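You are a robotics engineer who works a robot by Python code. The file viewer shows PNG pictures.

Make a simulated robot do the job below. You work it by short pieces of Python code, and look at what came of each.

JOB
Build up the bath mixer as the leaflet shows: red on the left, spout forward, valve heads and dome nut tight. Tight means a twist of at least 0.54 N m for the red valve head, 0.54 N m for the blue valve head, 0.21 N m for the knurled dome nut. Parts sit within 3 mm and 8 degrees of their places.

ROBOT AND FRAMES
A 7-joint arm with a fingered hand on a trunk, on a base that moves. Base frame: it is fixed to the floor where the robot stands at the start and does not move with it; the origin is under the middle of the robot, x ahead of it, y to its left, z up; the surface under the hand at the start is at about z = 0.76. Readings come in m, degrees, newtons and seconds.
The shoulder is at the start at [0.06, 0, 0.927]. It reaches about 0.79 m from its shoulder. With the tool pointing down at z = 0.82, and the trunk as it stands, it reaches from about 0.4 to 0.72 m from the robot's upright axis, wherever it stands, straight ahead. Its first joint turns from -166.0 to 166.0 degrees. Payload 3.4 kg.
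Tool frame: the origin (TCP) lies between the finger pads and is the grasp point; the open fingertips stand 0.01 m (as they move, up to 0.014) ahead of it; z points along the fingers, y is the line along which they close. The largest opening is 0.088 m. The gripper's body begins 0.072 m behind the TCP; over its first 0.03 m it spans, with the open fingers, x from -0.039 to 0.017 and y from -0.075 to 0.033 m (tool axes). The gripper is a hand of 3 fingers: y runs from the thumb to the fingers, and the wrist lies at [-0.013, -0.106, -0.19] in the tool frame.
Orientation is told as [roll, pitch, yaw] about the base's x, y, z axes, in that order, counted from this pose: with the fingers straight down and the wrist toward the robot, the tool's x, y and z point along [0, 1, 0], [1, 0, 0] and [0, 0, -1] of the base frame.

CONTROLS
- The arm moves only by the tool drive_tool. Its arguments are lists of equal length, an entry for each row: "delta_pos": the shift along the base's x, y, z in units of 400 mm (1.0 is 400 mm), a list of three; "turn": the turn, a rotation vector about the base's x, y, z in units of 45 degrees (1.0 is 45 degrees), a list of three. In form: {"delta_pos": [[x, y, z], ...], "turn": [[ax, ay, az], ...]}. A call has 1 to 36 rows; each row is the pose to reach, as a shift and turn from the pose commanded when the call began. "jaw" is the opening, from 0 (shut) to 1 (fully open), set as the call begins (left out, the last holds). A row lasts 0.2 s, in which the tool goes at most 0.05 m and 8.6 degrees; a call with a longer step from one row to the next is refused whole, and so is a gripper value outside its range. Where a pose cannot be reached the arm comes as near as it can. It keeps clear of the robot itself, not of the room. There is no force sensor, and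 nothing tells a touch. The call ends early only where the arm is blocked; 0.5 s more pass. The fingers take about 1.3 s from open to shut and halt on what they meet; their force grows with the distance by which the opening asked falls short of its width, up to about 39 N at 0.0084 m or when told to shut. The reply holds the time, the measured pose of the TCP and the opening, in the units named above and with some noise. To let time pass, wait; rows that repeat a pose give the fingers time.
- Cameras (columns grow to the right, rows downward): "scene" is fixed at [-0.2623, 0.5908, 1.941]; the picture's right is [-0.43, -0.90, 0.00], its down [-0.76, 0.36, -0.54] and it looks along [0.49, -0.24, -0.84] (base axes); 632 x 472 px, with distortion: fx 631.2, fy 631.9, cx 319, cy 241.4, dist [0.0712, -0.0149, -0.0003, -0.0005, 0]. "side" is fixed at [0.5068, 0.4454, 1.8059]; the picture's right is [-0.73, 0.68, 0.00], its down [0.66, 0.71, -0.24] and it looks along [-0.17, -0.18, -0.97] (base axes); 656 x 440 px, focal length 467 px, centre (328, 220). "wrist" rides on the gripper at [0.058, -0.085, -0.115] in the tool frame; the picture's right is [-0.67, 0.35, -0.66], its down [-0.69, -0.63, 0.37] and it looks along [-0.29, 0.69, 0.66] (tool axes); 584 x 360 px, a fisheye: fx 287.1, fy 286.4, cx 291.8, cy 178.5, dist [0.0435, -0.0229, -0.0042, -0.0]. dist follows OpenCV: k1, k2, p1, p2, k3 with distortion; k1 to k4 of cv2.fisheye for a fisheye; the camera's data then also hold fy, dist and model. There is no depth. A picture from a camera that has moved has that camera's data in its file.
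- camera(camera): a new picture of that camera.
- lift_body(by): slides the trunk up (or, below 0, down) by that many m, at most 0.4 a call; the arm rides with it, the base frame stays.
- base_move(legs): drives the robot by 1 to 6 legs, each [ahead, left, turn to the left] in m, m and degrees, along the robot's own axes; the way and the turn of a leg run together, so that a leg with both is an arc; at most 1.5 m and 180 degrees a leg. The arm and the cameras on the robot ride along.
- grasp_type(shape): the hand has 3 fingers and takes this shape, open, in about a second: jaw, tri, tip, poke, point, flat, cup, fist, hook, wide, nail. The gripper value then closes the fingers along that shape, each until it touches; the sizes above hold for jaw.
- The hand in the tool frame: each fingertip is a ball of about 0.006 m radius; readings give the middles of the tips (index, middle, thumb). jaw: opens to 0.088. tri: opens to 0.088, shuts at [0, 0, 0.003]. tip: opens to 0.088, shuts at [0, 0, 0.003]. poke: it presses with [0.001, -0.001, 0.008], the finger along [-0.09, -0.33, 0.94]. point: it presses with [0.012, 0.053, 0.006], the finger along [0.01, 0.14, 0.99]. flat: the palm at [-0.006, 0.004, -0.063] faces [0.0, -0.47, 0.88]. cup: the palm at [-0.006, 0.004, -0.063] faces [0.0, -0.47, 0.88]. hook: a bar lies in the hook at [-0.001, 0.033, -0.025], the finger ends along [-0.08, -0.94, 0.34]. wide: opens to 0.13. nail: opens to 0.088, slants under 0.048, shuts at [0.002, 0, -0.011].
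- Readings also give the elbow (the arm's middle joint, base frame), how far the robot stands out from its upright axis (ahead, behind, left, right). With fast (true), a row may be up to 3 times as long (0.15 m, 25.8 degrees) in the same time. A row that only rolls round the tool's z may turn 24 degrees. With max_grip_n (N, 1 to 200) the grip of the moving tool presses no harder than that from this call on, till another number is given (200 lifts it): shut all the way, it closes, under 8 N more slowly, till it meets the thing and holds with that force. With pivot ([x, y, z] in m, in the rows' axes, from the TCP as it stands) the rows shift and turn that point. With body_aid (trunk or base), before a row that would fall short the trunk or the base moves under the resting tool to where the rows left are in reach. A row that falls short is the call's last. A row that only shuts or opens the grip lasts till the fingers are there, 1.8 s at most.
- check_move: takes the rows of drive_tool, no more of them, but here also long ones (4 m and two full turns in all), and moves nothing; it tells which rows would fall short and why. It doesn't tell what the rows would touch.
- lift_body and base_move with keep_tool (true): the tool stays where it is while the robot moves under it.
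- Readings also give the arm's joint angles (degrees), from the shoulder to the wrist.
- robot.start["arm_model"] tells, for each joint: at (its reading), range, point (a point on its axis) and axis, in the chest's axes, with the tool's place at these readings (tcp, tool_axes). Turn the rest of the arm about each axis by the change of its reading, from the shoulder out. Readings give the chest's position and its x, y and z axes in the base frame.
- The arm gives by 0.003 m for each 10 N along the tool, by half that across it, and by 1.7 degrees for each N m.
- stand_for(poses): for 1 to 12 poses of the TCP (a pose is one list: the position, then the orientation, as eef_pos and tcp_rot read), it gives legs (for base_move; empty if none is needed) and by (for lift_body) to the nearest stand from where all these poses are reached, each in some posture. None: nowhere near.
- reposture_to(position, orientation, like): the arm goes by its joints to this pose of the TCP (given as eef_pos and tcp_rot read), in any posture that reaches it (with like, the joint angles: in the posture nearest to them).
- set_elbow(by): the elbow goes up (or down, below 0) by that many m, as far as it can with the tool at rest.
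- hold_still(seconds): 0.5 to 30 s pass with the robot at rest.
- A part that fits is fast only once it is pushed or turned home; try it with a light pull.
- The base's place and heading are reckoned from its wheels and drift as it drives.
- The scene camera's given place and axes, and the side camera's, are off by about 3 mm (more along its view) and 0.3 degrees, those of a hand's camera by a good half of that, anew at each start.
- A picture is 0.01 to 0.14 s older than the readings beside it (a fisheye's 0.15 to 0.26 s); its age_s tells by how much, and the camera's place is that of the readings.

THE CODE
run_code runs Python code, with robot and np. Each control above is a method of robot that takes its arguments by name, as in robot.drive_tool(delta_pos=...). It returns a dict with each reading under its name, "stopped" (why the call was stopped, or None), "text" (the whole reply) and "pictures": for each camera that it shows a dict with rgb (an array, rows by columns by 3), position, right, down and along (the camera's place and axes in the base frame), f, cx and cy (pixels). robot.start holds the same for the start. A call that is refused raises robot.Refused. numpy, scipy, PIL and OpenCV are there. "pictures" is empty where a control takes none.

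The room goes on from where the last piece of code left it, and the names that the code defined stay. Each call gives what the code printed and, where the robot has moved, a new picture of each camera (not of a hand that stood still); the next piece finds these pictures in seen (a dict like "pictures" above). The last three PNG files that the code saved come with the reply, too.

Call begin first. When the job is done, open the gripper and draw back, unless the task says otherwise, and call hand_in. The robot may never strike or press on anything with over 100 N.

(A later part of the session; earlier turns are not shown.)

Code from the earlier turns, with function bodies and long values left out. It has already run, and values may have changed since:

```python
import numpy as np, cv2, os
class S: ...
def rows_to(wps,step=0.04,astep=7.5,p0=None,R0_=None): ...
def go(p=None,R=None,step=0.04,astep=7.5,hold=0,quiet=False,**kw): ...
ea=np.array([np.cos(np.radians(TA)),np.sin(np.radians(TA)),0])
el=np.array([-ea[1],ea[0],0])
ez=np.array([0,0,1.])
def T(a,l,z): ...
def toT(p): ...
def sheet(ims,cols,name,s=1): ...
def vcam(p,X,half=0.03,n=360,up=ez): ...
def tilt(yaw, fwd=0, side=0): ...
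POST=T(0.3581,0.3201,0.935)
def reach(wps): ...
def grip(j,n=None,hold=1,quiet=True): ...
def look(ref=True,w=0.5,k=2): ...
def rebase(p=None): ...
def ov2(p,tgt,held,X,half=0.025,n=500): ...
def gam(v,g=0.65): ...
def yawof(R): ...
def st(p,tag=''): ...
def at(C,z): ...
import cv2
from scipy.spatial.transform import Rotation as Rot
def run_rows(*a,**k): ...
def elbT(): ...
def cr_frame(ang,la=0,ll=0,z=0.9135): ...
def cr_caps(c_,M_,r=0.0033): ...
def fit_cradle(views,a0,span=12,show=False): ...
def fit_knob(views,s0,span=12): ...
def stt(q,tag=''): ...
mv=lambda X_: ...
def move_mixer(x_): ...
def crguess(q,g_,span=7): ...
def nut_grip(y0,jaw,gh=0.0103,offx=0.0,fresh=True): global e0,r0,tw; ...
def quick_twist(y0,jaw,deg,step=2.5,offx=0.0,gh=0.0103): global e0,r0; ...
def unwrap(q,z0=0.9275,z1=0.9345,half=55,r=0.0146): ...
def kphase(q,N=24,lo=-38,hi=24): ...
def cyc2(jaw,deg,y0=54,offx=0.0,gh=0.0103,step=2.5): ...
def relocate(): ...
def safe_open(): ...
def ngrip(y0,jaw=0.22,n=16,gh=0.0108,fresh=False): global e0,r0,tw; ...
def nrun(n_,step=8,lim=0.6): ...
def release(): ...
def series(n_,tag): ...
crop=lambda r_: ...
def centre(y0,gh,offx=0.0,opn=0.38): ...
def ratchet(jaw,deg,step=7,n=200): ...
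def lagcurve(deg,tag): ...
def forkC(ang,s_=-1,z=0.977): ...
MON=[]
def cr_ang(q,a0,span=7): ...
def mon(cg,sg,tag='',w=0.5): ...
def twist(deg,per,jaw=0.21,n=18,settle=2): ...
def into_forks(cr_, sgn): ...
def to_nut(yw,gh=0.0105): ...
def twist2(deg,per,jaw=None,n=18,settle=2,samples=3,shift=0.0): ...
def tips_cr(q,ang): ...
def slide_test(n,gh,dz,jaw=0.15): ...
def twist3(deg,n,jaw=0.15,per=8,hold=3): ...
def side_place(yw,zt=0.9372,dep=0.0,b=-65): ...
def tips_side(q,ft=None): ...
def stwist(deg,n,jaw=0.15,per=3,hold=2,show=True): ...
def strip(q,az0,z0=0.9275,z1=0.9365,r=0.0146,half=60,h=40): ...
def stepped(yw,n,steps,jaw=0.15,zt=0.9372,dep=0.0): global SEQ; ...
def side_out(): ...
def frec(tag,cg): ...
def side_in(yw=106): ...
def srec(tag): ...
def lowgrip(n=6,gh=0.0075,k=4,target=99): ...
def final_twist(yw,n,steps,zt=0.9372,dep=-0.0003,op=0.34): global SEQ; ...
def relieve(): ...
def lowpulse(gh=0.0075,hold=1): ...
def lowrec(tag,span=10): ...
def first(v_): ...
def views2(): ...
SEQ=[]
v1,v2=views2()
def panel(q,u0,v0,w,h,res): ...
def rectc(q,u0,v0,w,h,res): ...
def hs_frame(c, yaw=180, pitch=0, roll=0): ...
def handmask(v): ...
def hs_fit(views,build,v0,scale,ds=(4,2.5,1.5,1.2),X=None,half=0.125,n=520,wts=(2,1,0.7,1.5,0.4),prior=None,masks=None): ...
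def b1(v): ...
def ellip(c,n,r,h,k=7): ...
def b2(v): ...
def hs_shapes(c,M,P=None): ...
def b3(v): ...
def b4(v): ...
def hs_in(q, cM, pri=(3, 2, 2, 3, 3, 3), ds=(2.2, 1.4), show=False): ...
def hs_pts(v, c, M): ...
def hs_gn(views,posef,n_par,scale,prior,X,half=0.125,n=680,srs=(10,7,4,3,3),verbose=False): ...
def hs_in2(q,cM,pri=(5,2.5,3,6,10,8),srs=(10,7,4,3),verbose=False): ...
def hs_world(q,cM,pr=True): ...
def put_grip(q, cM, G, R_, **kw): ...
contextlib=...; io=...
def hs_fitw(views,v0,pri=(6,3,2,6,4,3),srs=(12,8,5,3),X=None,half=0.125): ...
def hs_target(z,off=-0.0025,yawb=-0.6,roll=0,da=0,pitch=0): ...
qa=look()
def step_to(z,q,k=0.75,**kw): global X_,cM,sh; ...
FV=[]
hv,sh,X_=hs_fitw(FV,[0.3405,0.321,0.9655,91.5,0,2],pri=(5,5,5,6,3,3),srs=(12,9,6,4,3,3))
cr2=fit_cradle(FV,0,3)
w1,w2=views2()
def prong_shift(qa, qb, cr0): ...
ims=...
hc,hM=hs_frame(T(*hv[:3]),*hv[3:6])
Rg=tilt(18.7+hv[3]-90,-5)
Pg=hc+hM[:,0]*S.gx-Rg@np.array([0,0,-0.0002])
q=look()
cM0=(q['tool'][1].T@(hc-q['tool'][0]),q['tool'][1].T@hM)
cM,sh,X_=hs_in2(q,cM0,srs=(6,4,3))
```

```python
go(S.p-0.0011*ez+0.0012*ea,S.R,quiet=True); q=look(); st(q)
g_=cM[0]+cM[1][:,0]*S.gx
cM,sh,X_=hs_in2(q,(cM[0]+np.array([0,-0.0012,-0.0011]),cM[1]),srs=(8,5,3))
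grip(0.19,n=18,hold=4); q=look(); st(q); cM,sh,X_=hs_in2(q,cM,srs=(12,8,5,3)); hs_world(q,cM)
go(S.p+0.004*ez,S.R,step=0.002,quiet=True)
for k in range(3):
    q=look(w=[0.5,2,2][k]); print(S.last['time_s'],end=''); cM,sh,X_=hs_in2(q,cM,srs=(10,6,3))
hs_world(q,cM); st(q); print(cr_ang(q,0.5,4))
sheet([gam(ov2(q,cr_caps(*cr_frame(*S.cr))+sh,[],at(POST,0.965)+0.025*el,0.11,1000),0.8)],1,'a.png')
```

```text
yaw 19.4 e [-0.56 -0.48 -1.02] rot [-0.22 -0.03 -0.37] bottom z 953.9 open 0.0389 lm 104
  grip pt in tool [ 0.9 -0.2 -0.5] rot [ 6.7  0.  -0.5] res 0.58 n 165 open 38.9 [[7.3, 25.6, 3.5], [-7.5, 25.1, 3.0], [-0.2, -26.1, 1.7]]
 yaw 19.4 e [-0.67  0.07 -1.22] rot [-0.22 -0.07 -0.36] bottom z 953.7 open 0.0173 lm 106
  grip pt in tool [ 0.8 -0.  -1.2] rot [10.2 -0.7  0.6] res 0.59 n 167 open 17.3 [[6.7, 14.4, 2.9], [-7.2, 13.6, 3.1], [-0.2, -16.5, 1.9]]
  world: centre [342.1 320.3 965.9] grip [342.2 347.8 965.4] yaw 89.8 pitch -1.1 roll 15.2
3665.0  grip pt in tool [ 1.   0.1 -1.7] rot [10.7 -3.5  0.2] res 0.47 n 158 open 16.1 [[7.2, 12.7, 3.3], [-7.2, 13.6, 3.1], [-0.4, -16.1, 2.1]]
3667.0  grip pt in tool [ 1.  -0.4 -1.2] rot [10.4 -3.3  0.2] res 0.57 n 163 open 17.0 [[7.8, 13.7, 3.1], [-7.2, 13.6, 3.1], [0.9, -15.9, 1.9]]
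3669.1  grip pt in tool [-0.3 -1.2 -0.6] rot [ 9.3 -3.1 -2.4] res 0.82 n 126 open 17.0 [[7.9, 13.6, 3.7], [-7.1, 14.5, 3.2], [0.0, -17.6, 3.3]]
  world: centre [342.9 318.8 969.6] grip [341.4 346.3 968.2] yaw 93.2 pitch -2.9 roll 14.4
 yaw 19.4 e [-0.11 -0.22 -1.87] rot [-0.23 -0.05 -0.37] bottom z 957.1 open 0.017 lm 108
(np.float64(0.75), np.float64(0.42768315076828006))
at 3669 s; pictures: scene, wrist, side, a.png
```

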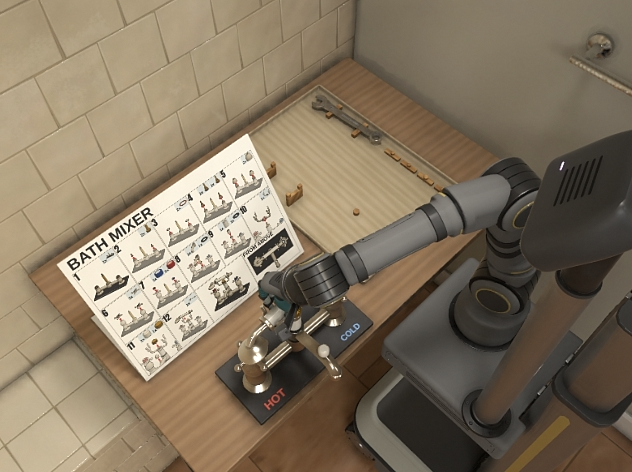

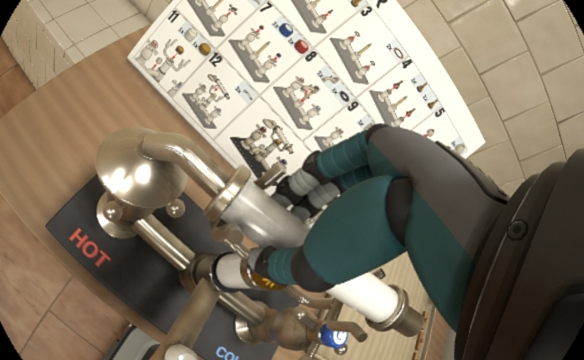

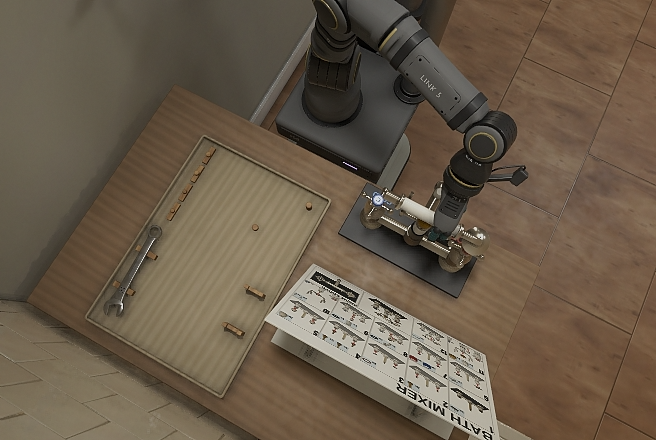

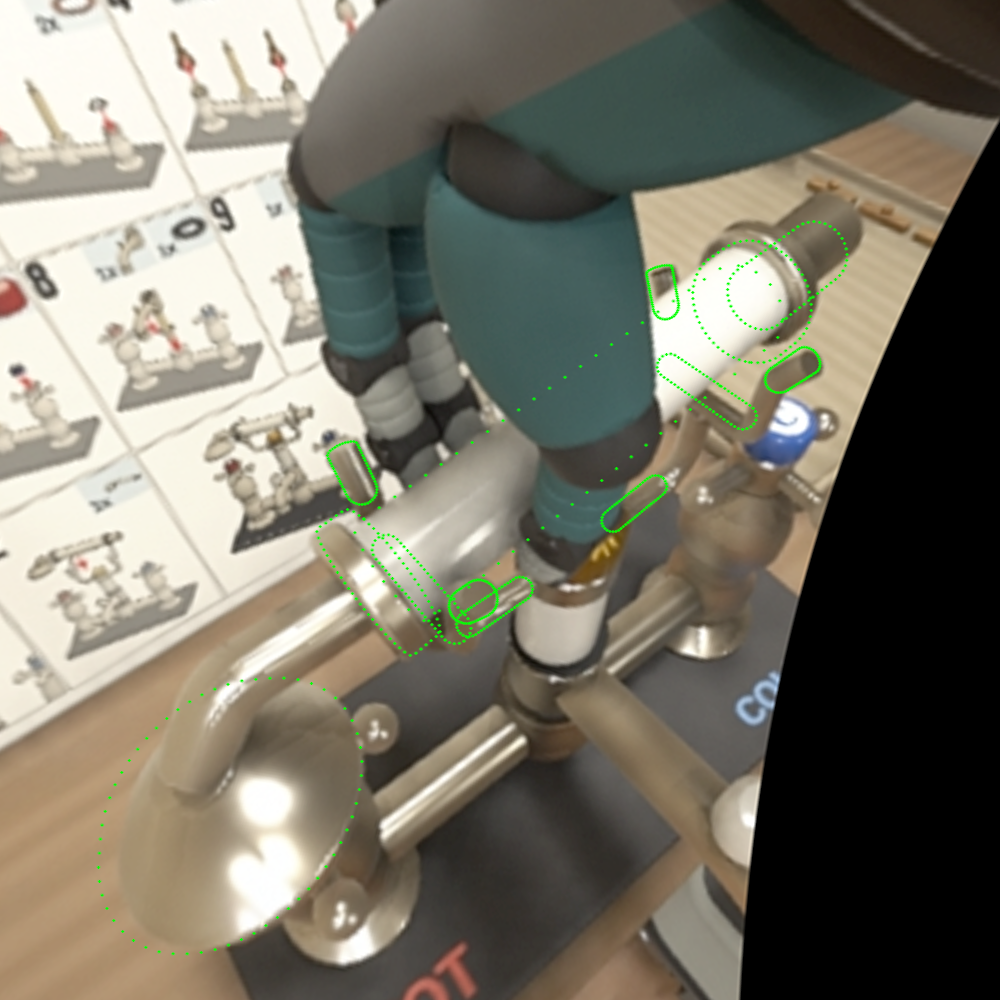

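```python
def hs_multi(q,cM,pys=(0,-3,3,-6,6),rolls=(0,),**kw):
    out=[]
    for py in pys:
        for ro in rolls:
            M0_=Rot.from_rotvec(np.radians([ro,py,0])).as_matrix()@cM[1]; g_=cM[0]+cM[1][:,0]*S.gx
            f_=io.StringIO()
            with contextlib.redirect_stdout(f_): r_=hs_in2(q,(g_-M0_[:,0]*S.gx,M0_),srs=(10,7,4,3),**kw)
            t_=f_.getvalue().split('res ')[1].split(); out.append((float(t_[0])/float(t_[2]),f_.getvalue(),r_))
    out.sort(key=lambda x:x[0]); print(out[0][1],end=''); return out[0][2]
go(S.p-0.0035*ez,S.R,step=0.0012,quiet=True); q=look(); st(q)
cM,sh,X_=hs_multi(q,cM); hs_world(q,cM)
sheet([gam(ov2(q,cr_caps(*cr_frame(*S.cr))+sh,[],at(POST,0.965)+0.025*el,0.11,1000),0.8)],1,'a.png')
```

```text
yaw 19.4 e [-0.47 -0.13 -0.56] rot [-0.21 -0.04 -0.37] bottom z 954.9 open 0.0171 lm 105
  grip pt in tool [ 1.2 -0.8 -0.6] rot [10.5 -2.6 -0.3] res 0.54 n 160 open 17.1 [[7.9, 13.6, 3.7], [-7.1, 14.5, 3.2], [0.0, -17.6, 3.3]]
  world: centre [342.  320.5 967.3] grip [341.5 347.9 966. ] yaw 91.1 pitch -2.8 roll 15.5
at 3671 s; pictures: scene, wrist, side, a.png
```

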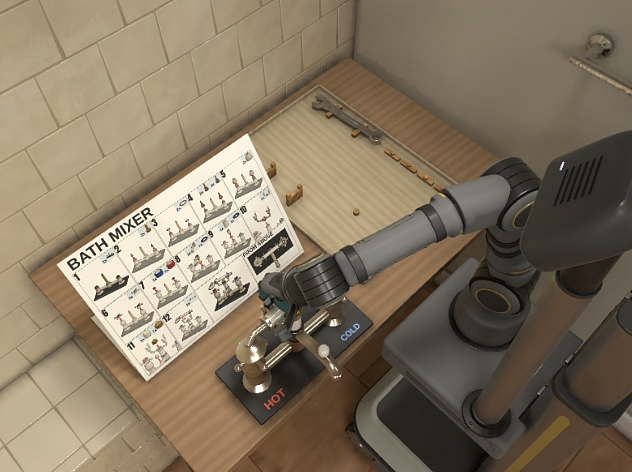

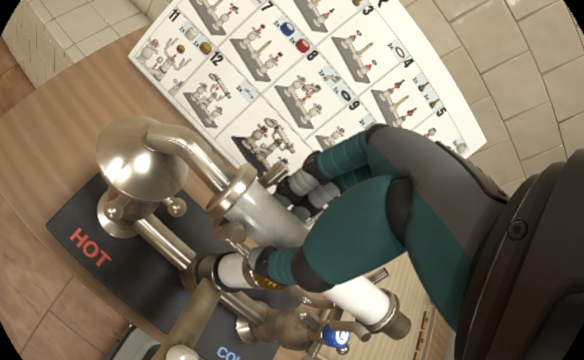

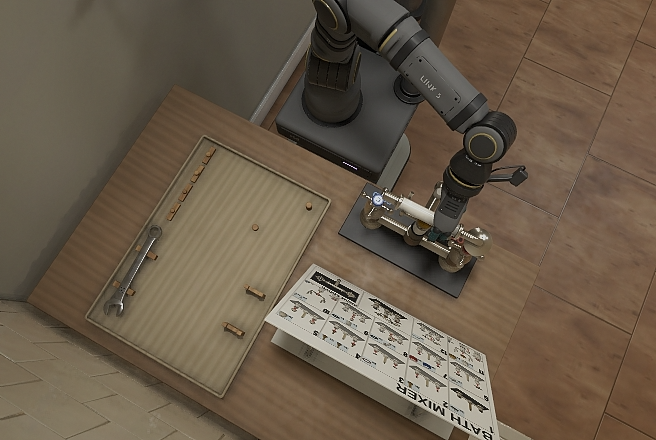

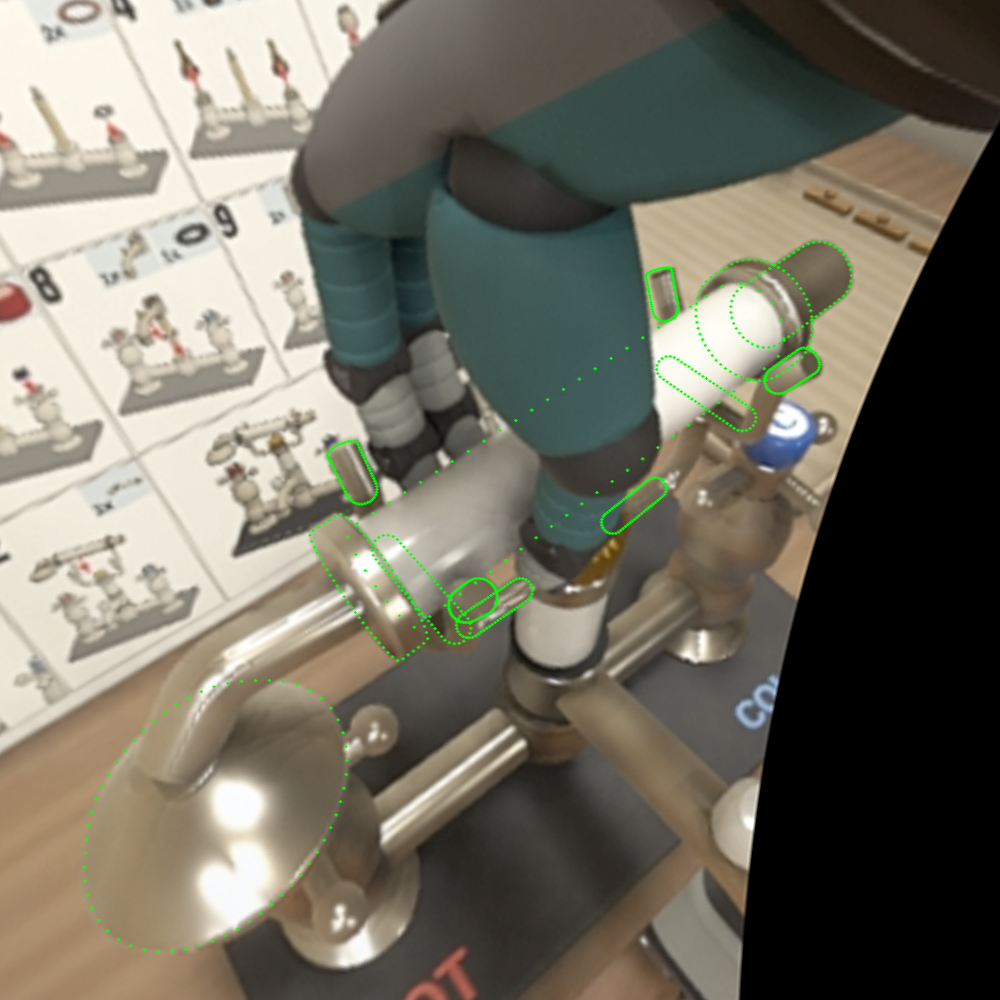

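```python
def roll_about(q,cM,deg,shift=np.zeros(3),n=5):
    c_,M_,_=hs_world(q,cM,False); ax=np.array([M_[0,0],M_[1,0],0]); ax/=np.linalg.norm(ax)
    G=S.p+S.R@(cM[0]+cM[1][:,0]*S.gx); rows=[]
    for i in range(1,n+1):
        Q=Rot.from_rotvec(ax*np.radians(deg)*i/n).as_matrix(); rows.append((G+Q@(S.p-G)+shift*i/n,Q@S.R))
    return rows
rows=roll_about(q,cM,-15,shift=-0.001*ez+0.0004*ea,n=8); print(reach(rows)[0])
run_rows(rows,True); q=look(); st(q); cM,sh,X_=hs_multi(q,cM,pys=(0,2,4)); hs_world(q,cM); print(cr_ang(q,0.5,4))
grip(0.42,hold=4); q=look(); st(q); cM,sh,X_=hs_multi(q,cM,pys=(0,2),rolls=(0,-4,4)); hs_world(q,cM); print(cr_ang(q,0.5,4))
sheet([gam(ov2(q,cr_caps(*cr_frame(*S.cr))+sh,[],at(POST,0.965)+0.025*el,0.11,1000),0.8)],1,'a.png')
```

```text
True
 yaw 19.4 e [-1.66 -1.11 -0.93] rot [-0.13  0.26 -0.17] bottom z 953.9 open 0.0178 lm 104
  grip pt in tool [ 1.2 -0.2 -0.7] rot [13.3 -0.4  0.7] res 0.52 n 168 open 17.8 [[7.4, 13.2, 3.6], [-7.7, 12.9, 2.7], [1.2, -17.5, 4.0]]
  world: centre [340.9 319.9 965. ] grip [341.  347.4 964.8] yaw 89.8 pitch -0.3 roll 3.6
(np.float64(-1.25), np.float64(0.49717201590538024))
 yaw 19.4 e [-1.74 -1.25 -0.46] rot [-0.14  0.29 -0.17] bottom z 954.4 open 0.035 lm 104
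  grip pt in tool [ 1.6  1.5 -0.2] rot [22.3 -0.2  0.6] res 0.80 n 166 open 35.0 [[6.6, 24.3, 2.6], [-6.9, 24.3, 4.4], [-0.6, -24.9, 2.9]]
  world: centre [342.6 320.2 965.2] grip [342.6 347.7 965.1] yaw 89.9 pitch -0.2 roll 12.6
(np.float64(-1.0), np.float64(0.49531859755516056))
at 3676 s; pictures: scene, wrist, side, a.png
```

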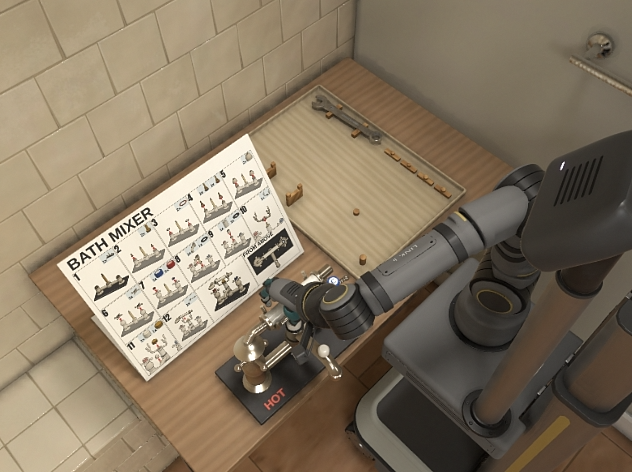

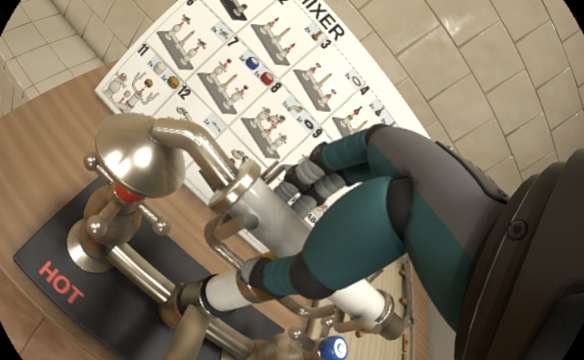

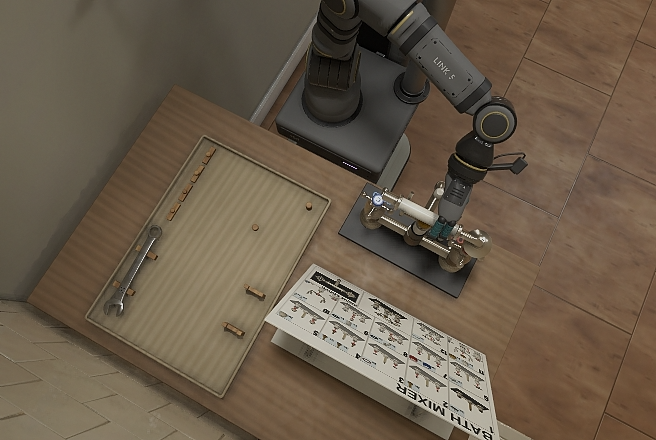

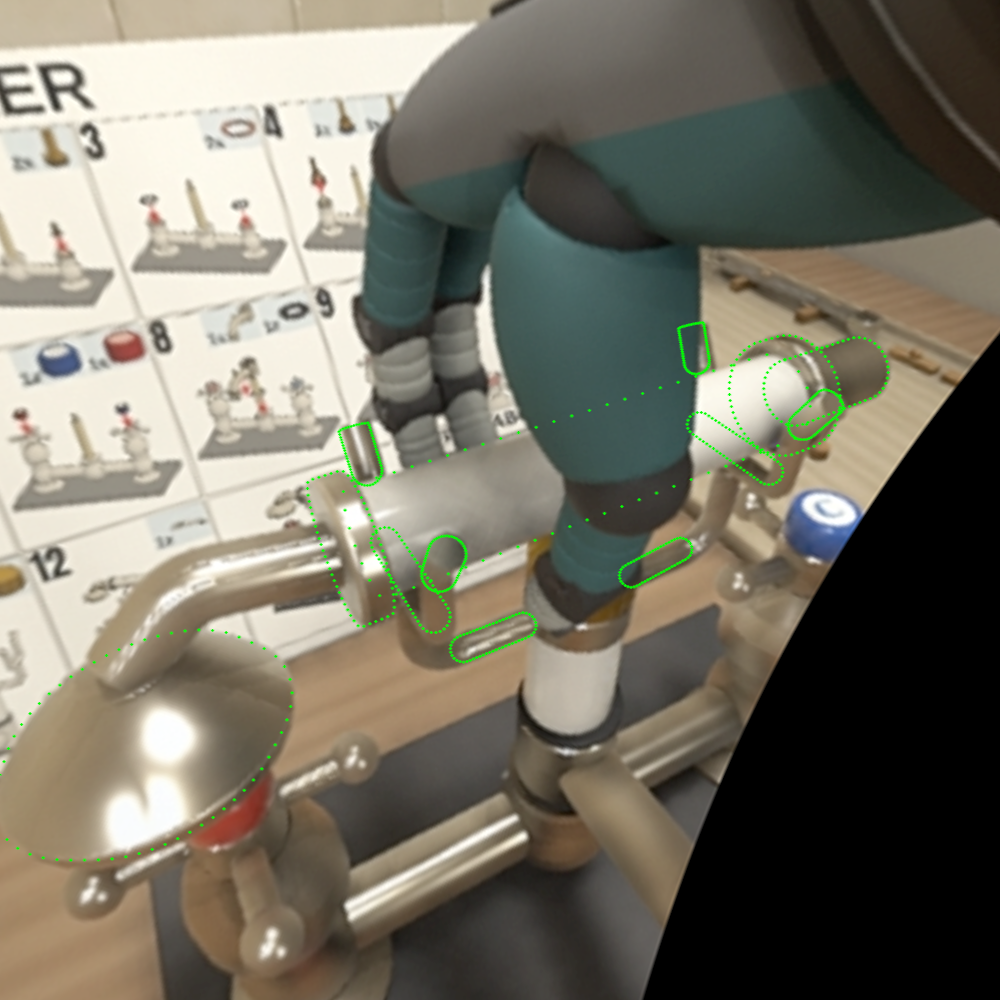

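```python
for k in range(3):
    q=look(w=[0.7,1.3,2][k]); cM,sh,X_=hs_multi(q,cM,pys=(0,),rolls=(0,-4,-8)); hs_world(q,cM)
cc,CM=cr_frame(0,0.4,0.6)
ims=[gam(vcam(q_,cc+CM@np.array([0.0478*s_,0,0.045]),0.033,500),0.7) for q_,s_ in ((qa,1),(qa,-1),(SEQ[0],-1),(SEQ[-1],-1),(SEQ[-1],1),(MON[-1]['q'],1))]
sheet(ims,3,'a.png')
```

```text
grip pt in tool [1.5 2.  0.4] rot [23.8 -0.4  1. ] res 0.62 n 167 open 35.0 [[6.6, 24.3, 2.6], [-6.9, 24.3, 4.4], [-0.6, -24.9, 2.9]]
  world: centre [343.  320.1 964.8] grip [343.2 347.6 964.6] yaw 89.5 pitch -0.3 roll 14.2
  grip pt in tool [1.4 2.1 0.5] rot [23.8 -0.4  1.1] res 0.62 n 168 open 35.0 [[6.6, 24.3, 2.6], [-6.9, 24.3, 4.4], [-0.6, -24.9, 2.9]]
  world: centre [343.1 320.  964.7] grip [343.4 347.5 964.5] yaw 89.5 pitch -0.4 roll 14.1
  grip pt in tool [1.4 2.2 0.6] rot [23.6 -0.5  1.1] res 0.62 n 166 open 35.0 [[6.6, 24.3, 2.6], [-6.9, 24.3, 4.4], [-0.6, -24.9, 2.9]]
  world: centre [343.2 320.  964.7] grip [343.4 347.5 964.5] yaw 89.4 pitch -0.4 roll 13.9
at 3680 s; pictures: scene, wrist, side, a.png
```

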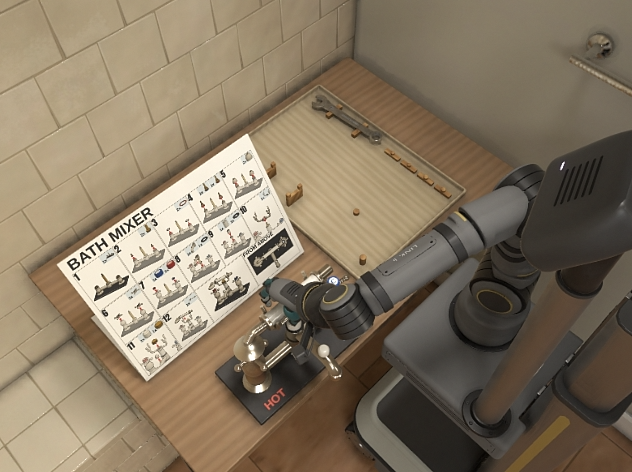

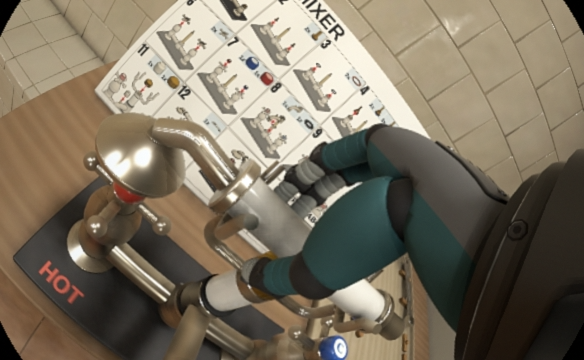

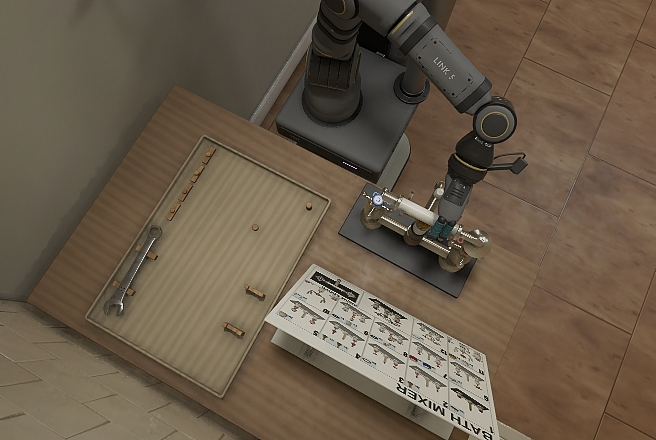

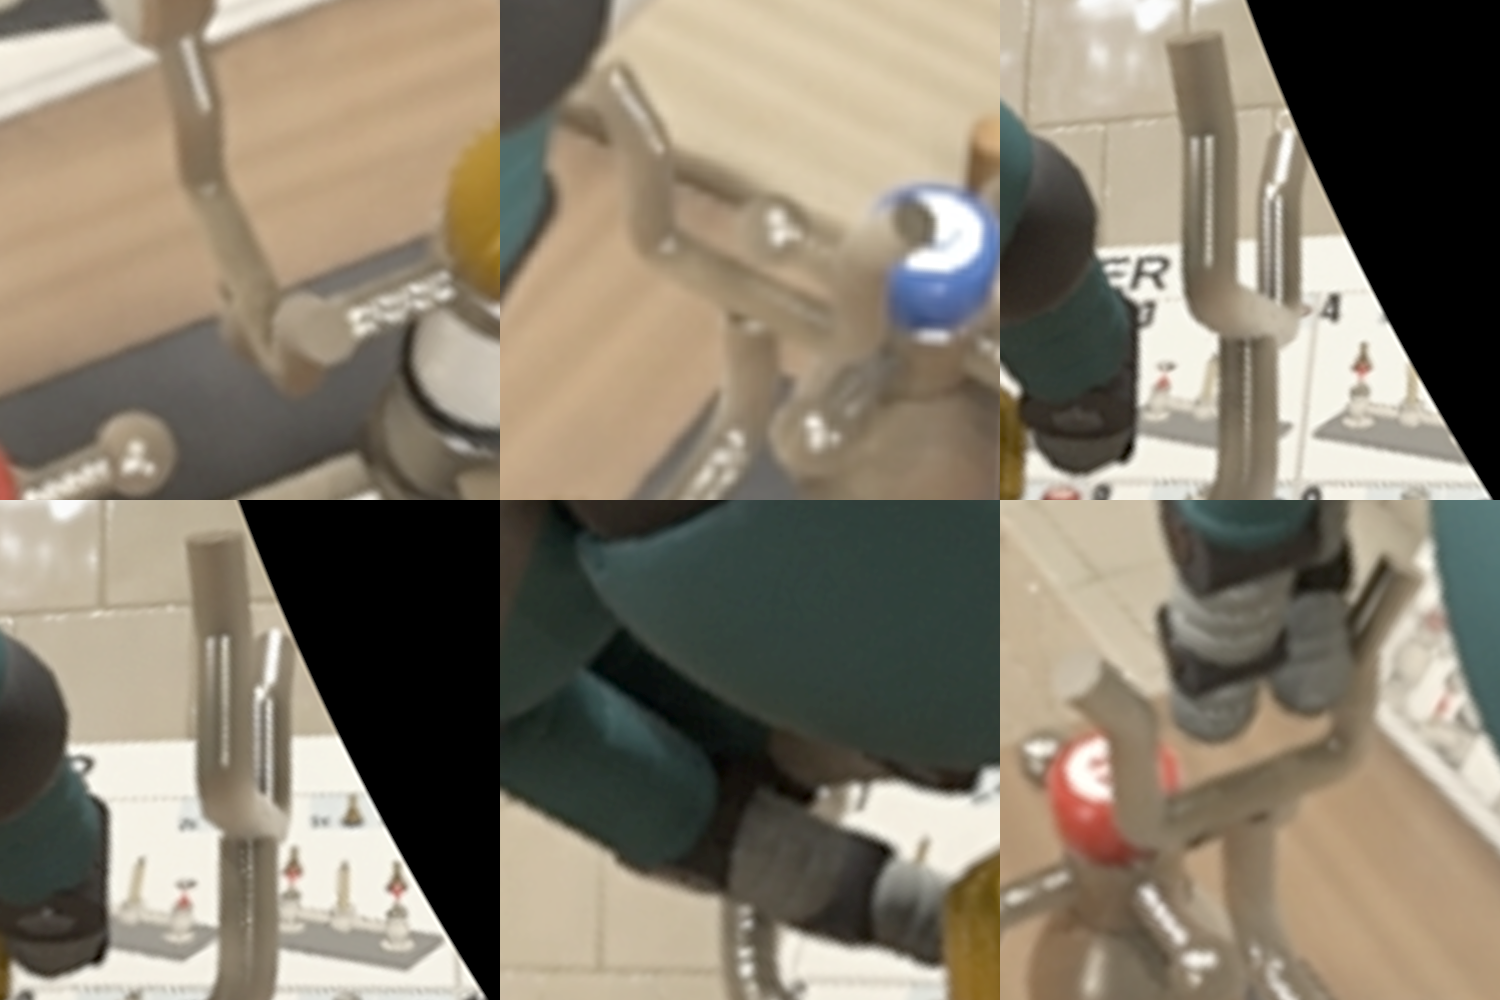

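```python
hc,hM,_=hs_world(q,cM); rebase(q); S.gx=0.0297
Rg=tilt(18.7+_[0]-90,-4); Pg=hc+hM[:,0]*S.gx-Rg@np.array([0,-0.0003,0.0003])
go(Pg-0.002*el,Rg,step=0.002,astep=3,quiet=True); q=look(); st(q); rebase(q)
cM0=(q['tool'][1].T@(hc-q['tool'][0]),q['tool'][1].T@hM); cM,sh,X_=hs_in2(q,cM0,srs=(8,5,3)); hc,hM,_=hs_world(q,cM)
def nudge_to(q,cM,want):
    g_=cM[0]+cM[1][:,0]*S.gx; d_=g_-np.array(want); go(S.p+q['tool'][1]@d_,S.R,quiet=True); q2=look(S.ref)
    cw=q['tool'][0]+q['tool'][1]@cM[0]; Mw=q['tool'][1]@cM[1]
    r_=hs_in2(q2,(q2['tool'][1].T@(cw-q2['tool'][0]),q2['tool'][1].T@Mw),srs=(8,5,3)); return (q2,)+r_
S.ref=True
q,cM,sh,X_=nudge_to(q,cM,[0,-0.0003,0.0003]); hs_world(q,cM); print(cr_ang(q,-1,4))
SEAT=hs_world(q,cM,False); SEATq=q
sheet([gam(ov2(q,cr_caps(*cr_frame(-1,0.4,0.6))+sh,[],at(POST,0.965)+0.025*el,0.11,1000),0.8)],1,'a.png')
```

```text
world: centre [343.2 320.  964.7] grip [343.4 347.5 964.5] yaw 89.4 pitch -0.4 roll 13.9
 yaw 18.1 e [ 1.34  0.55 -0.16] rot [ 0.02 -0.15  0.14] bottom z 954.1 open 0.035 lm 108
  grip pt in tool [ 1.6 -2.9 -0.2] rot [ 8.1 -0.1 -0.5] res 0.57 n 170 open 35.0 [[6.6, 24.3, 2.6], [-6.9, 24.3, 4.4], [-0.6, -24.9, 2.9]]
  world: centre [342.4 319.7 965. ] grip [342.4 349.4 965. ] yaw 90.1 pitch -0.1 roll 12.0
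  grip pt in tool [-0.7 -0.8  1. ] rot [ 8.3 -0.  -0.5] res 0.60 n 168 open 35.0 [[6.6, 24.3, 2.6], [-6.9, 24.3, 4.4], [-0.6, -24.9, 2.9]]
  world: centre [342.4 319.8 965.2] grip [342.4 349.5 965.2] yaw 90.1 pitch -0.0 roll 12.1
(np.float64(1.25), np.float64(0.3698002517223358))
at 3683 s; pictures: scene, wrist, side, a.png
```

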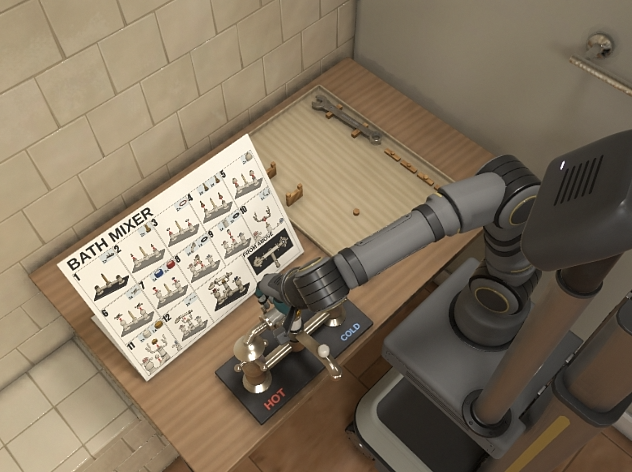

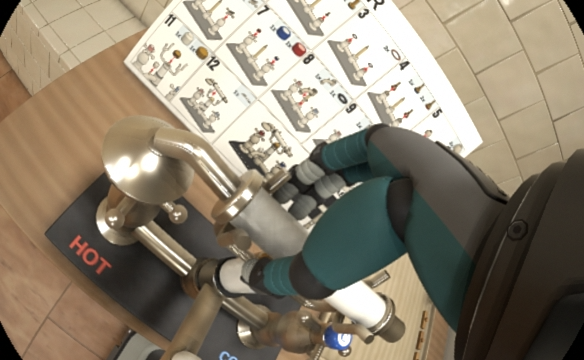

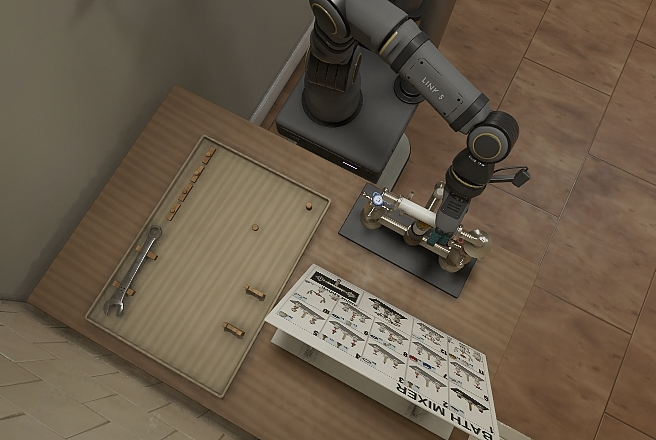

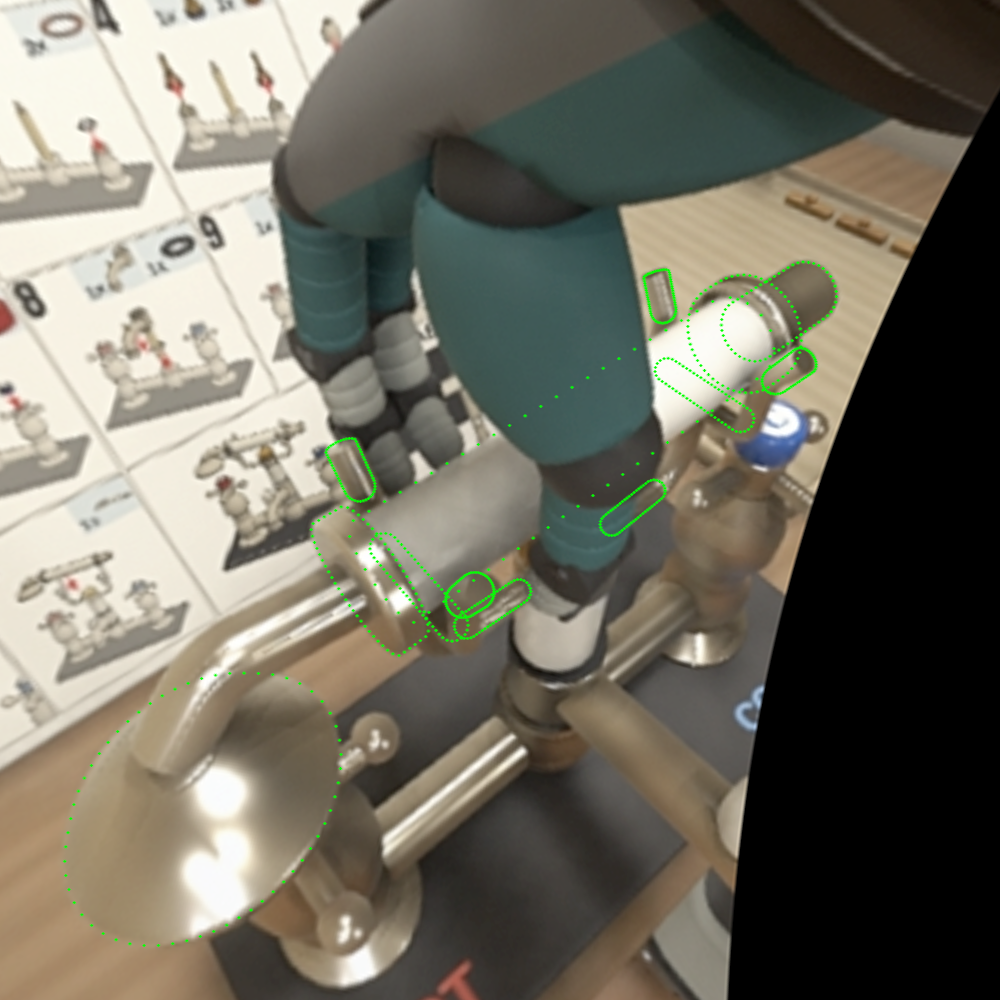

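```python
q,cM,sh,X_=nudge_to(q,cM,[-0.0003,-0.0006,0.0001])
grip(0.19,n=18,hold=4); q=look(); st(q); cM,sh,X_=hs_multi(q,cM,pys=(0,),rolls=(0,4)); hs_world(q,cM)
go(S.p+0.005*ez,S.R,step=0.002,quiet=True)
for k in range(4):
    q=look(w=[0.5,1.5,2,2][k]); print(S.last['time_s'],end=''); cM,sh,X_=hs_multi(q,cM,pys=(0,-2.5,2.5))
hs_world(q,cM); st(q)
sheet([gam(ov2(q,cr_caps(*cr_frame(*S.cr))+sh,[],at(POST,0.965)+0.025*el,0.11,1000),0.8)],1,'a.png')
```

```text
grip pt in tool [ 0.4 -1.  -0.6] rot [ 8.2 -0.  -0.5] res 0.56 n 167 open 35.0 [[6.6, 24.3, 2.6], [-6.9, 24.3, 4.4], [-0.6, -24.9, 2.9]]
 yaw 18.3 e [-0.13  0.49 -0.22] rot [-0.01 -0.01 -0.01] bottom z 953.7 open 0.0182 lm 108
  grip pt in tool [ 0.2  0.3 -1.1] rot [ 9.1 -0.  -0.4] res 0.51 n 170 open 18.2 [[7.3, 13.2, 3.2], [-7.0, 14.2, 2.8], [-0.4, -15.5, 2.1]]
  world: centre [342.8 320.  965.2] grip [342.9 349.7 965.2] yaw 89.9 pitch -0.0 roll 13.0
3688.0  grip pt in tool [ 0.1  0.3 -1.1] rot [ 9.6 -0.2 -0.3] res 0.58 n 169 open 18.1 [[7.3, 13.2, 3.2], [-7.0, 14.2, 2.8], [0.1, -16.0, 1.8]]
3689.5  grip pt in tool [ 0.1  0.4 -1.2] rot [10.  -0.3 -0.2] res 0.48 n 166 open 17.4 [[7.3, 13.2, 3.2], [-7.8, 13.1, 3.5], [0.4, -15.3, 1.9]]
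3691.5  grip pt in tool [ 0.2  0.2 -1.3] rot [10.5 -0.  -0.3] res 0.51 n 166 open 16.4 [[7.3, 13.8, 4.0], [-7.8, 13.1, 3.5], [0.3, -16.1, 2.7]]
3693.5  grip pt in tool [ 0.   0.1 -0.5] rot [10.8  0.5 -0.3] res 0.52 n 170 open 16.4 [[6.9, 13.2, 2.2], [-8.3, 14.2, 3.5], [0.0, -17.3, 3.1]]
  world: centre [342.9 319.3 969.1] grip [343.  349.  969.3] yaw 89.8 pitch 0.5 roll 14.7
 yaw 18.3 e [ 0.36  0.14 -0.55] rot [-0.01 -0.01  0.01] bottom z 958.3 open 0.0164 lm 106
at 3693 s; pictures: scene, wrist, side, a.png
```

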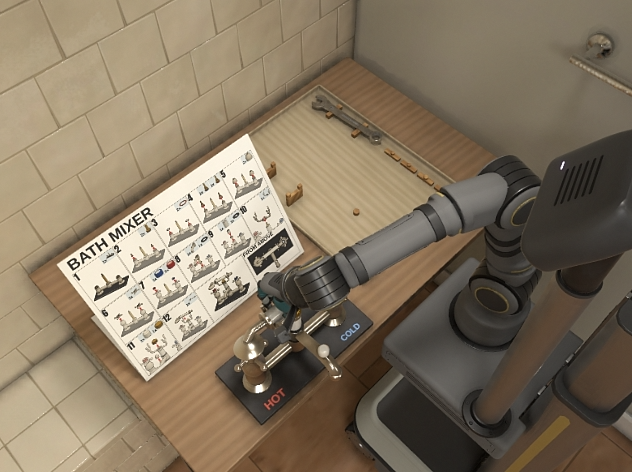

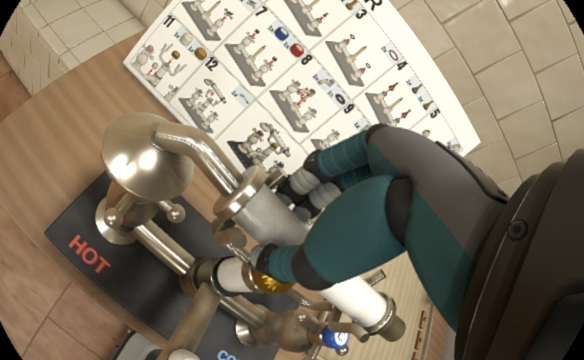

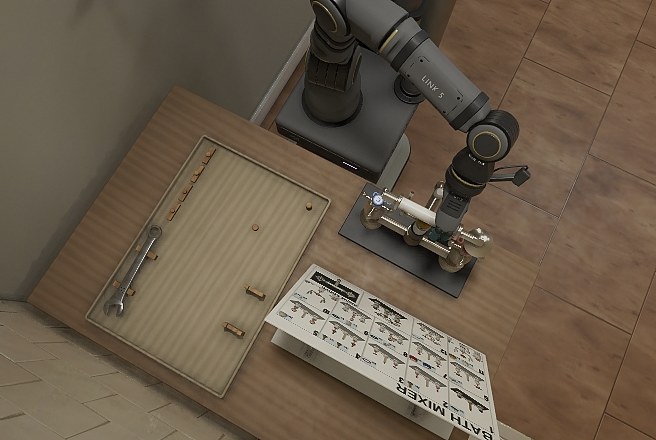

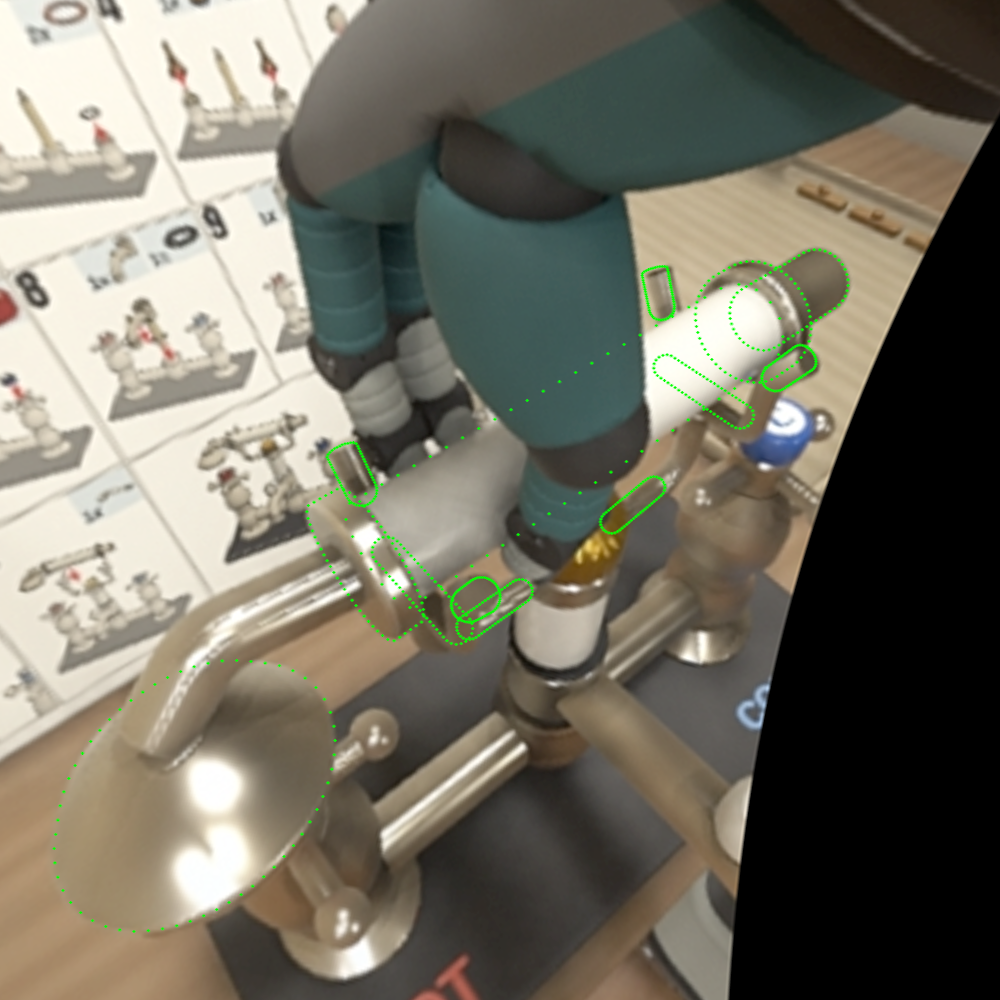

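```python
go(S.p+0.008*ez-0.001*el,S.R,step=0.004,quiet=True); q=look(); print(S.last['time_s'],end=''); cM,sh,X_=hs_multi(q,cM,pys=(0,-2.5,2.5))
q=look(w=1.5); print(S.last['time_s'],end=''); cM,sh,X_=hs_multi(q,cM,pys=(0,-2.5,2.5)); hs_world(q,cM)
```

```text
3695.2  grip pt in tool [ 0.1  0.6 -1. ] rot [12.2  1.3 -0.9] res 0.50 n 166 open 16.9 [[6.9, 13.2, 2.2], [-8.4, 14.8, 3.1], [1.0, -16.7, 3.5]]
3696.7  grip pt in tool [-0.1  0.2 -1.3] rot [11.3  2.  -0.9] res 0.50 n 166 open 18.5 [[8.4, 13.9, 1.8], [-7.5, 14.6, 2.9], [1.0, -16.7, 3.5]]
  world: centre [342.5 318.6 977. ] grip [342.5 348.3 978.1] yaw 90.1 pitch 2.1 roll 15.1
at 3697 s; pictures: scene, wrist, side
```

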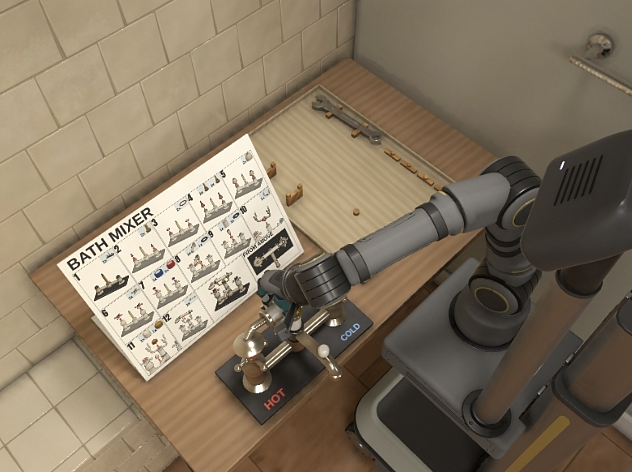

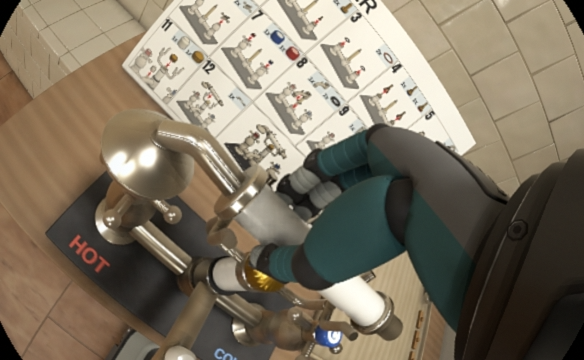

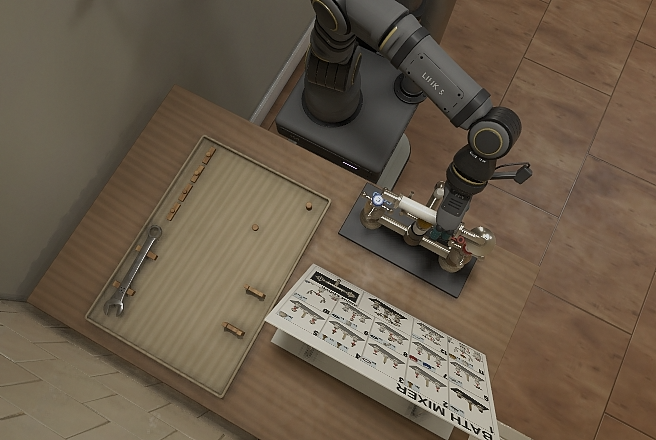

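```python
HB=np.array([0.6572,0.0724,0.8061,180.7,0,0])
def tray_target(dz,roll=2,pitch=0):
    c_,M_=hs_frame(T(*HB[:3])+dz*ez,HB[3],pitch,roll); R_=M_@cM[1].T; return c_-R_@cM[0],R_
path=[(at(S.p,1.04),S.R),(T(0.44,0.12,1.045),tilt(28,-1)),(T(0.50,0.03,1.02),tilt(60,3)),(T(0.57,0.03,0.92),tilt(100,7)),tray_target(0.045,pitch=2)]
r=reach(path+[tray_target(0,pitch=0)]); print(r[0],yawof(path[-1][1])); assert r[0]
run_rows(rows_to(path[:1],0.014,4.5)+rows_to_from(path) if 'rows_to_from' in globals() else rows_to(path,0.02,4.5),True)
q=look(False); print(S.last['time_s'],S.last['joint angles'],S.last['stopped']); cM,sh,X_=hs_multi(q,cM,pys=(0,3,6,9),rolls=(0,4)); hs_world(q,cM); st(q)
sheet([gam(ov2(q,sh,[],X_,0.125,900),0.8)],1,'a.png')
```

```text
True 108.37072727154273
3706.5 [-1.3, 49.4, -15.5, 57.9, 57.0, 87.4, -109.4] None
  grip pt in tool [-0.1 -0.2 -0.7] rot [13.3  4.4  0.1] res 0.46 n 165 open 16.6 [[7.4, 13.9, 4.4], [-6.3, 14.4, 4.0], [0.4, -17.0, 3.2]]
  world: centre [656.5  71.7 848.8] grip [626.9  71.9 851.2] yaw 179.6 pitch 4.6 roll 4.3
 yaw 108.4 e [-0.71  0.02 -0.35] rot [-0.27  0.11 -0.18] bottom z 840.2 open 0.0166 lm None
at 3706 s; pictures: scene, wrist, side, a.png
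```

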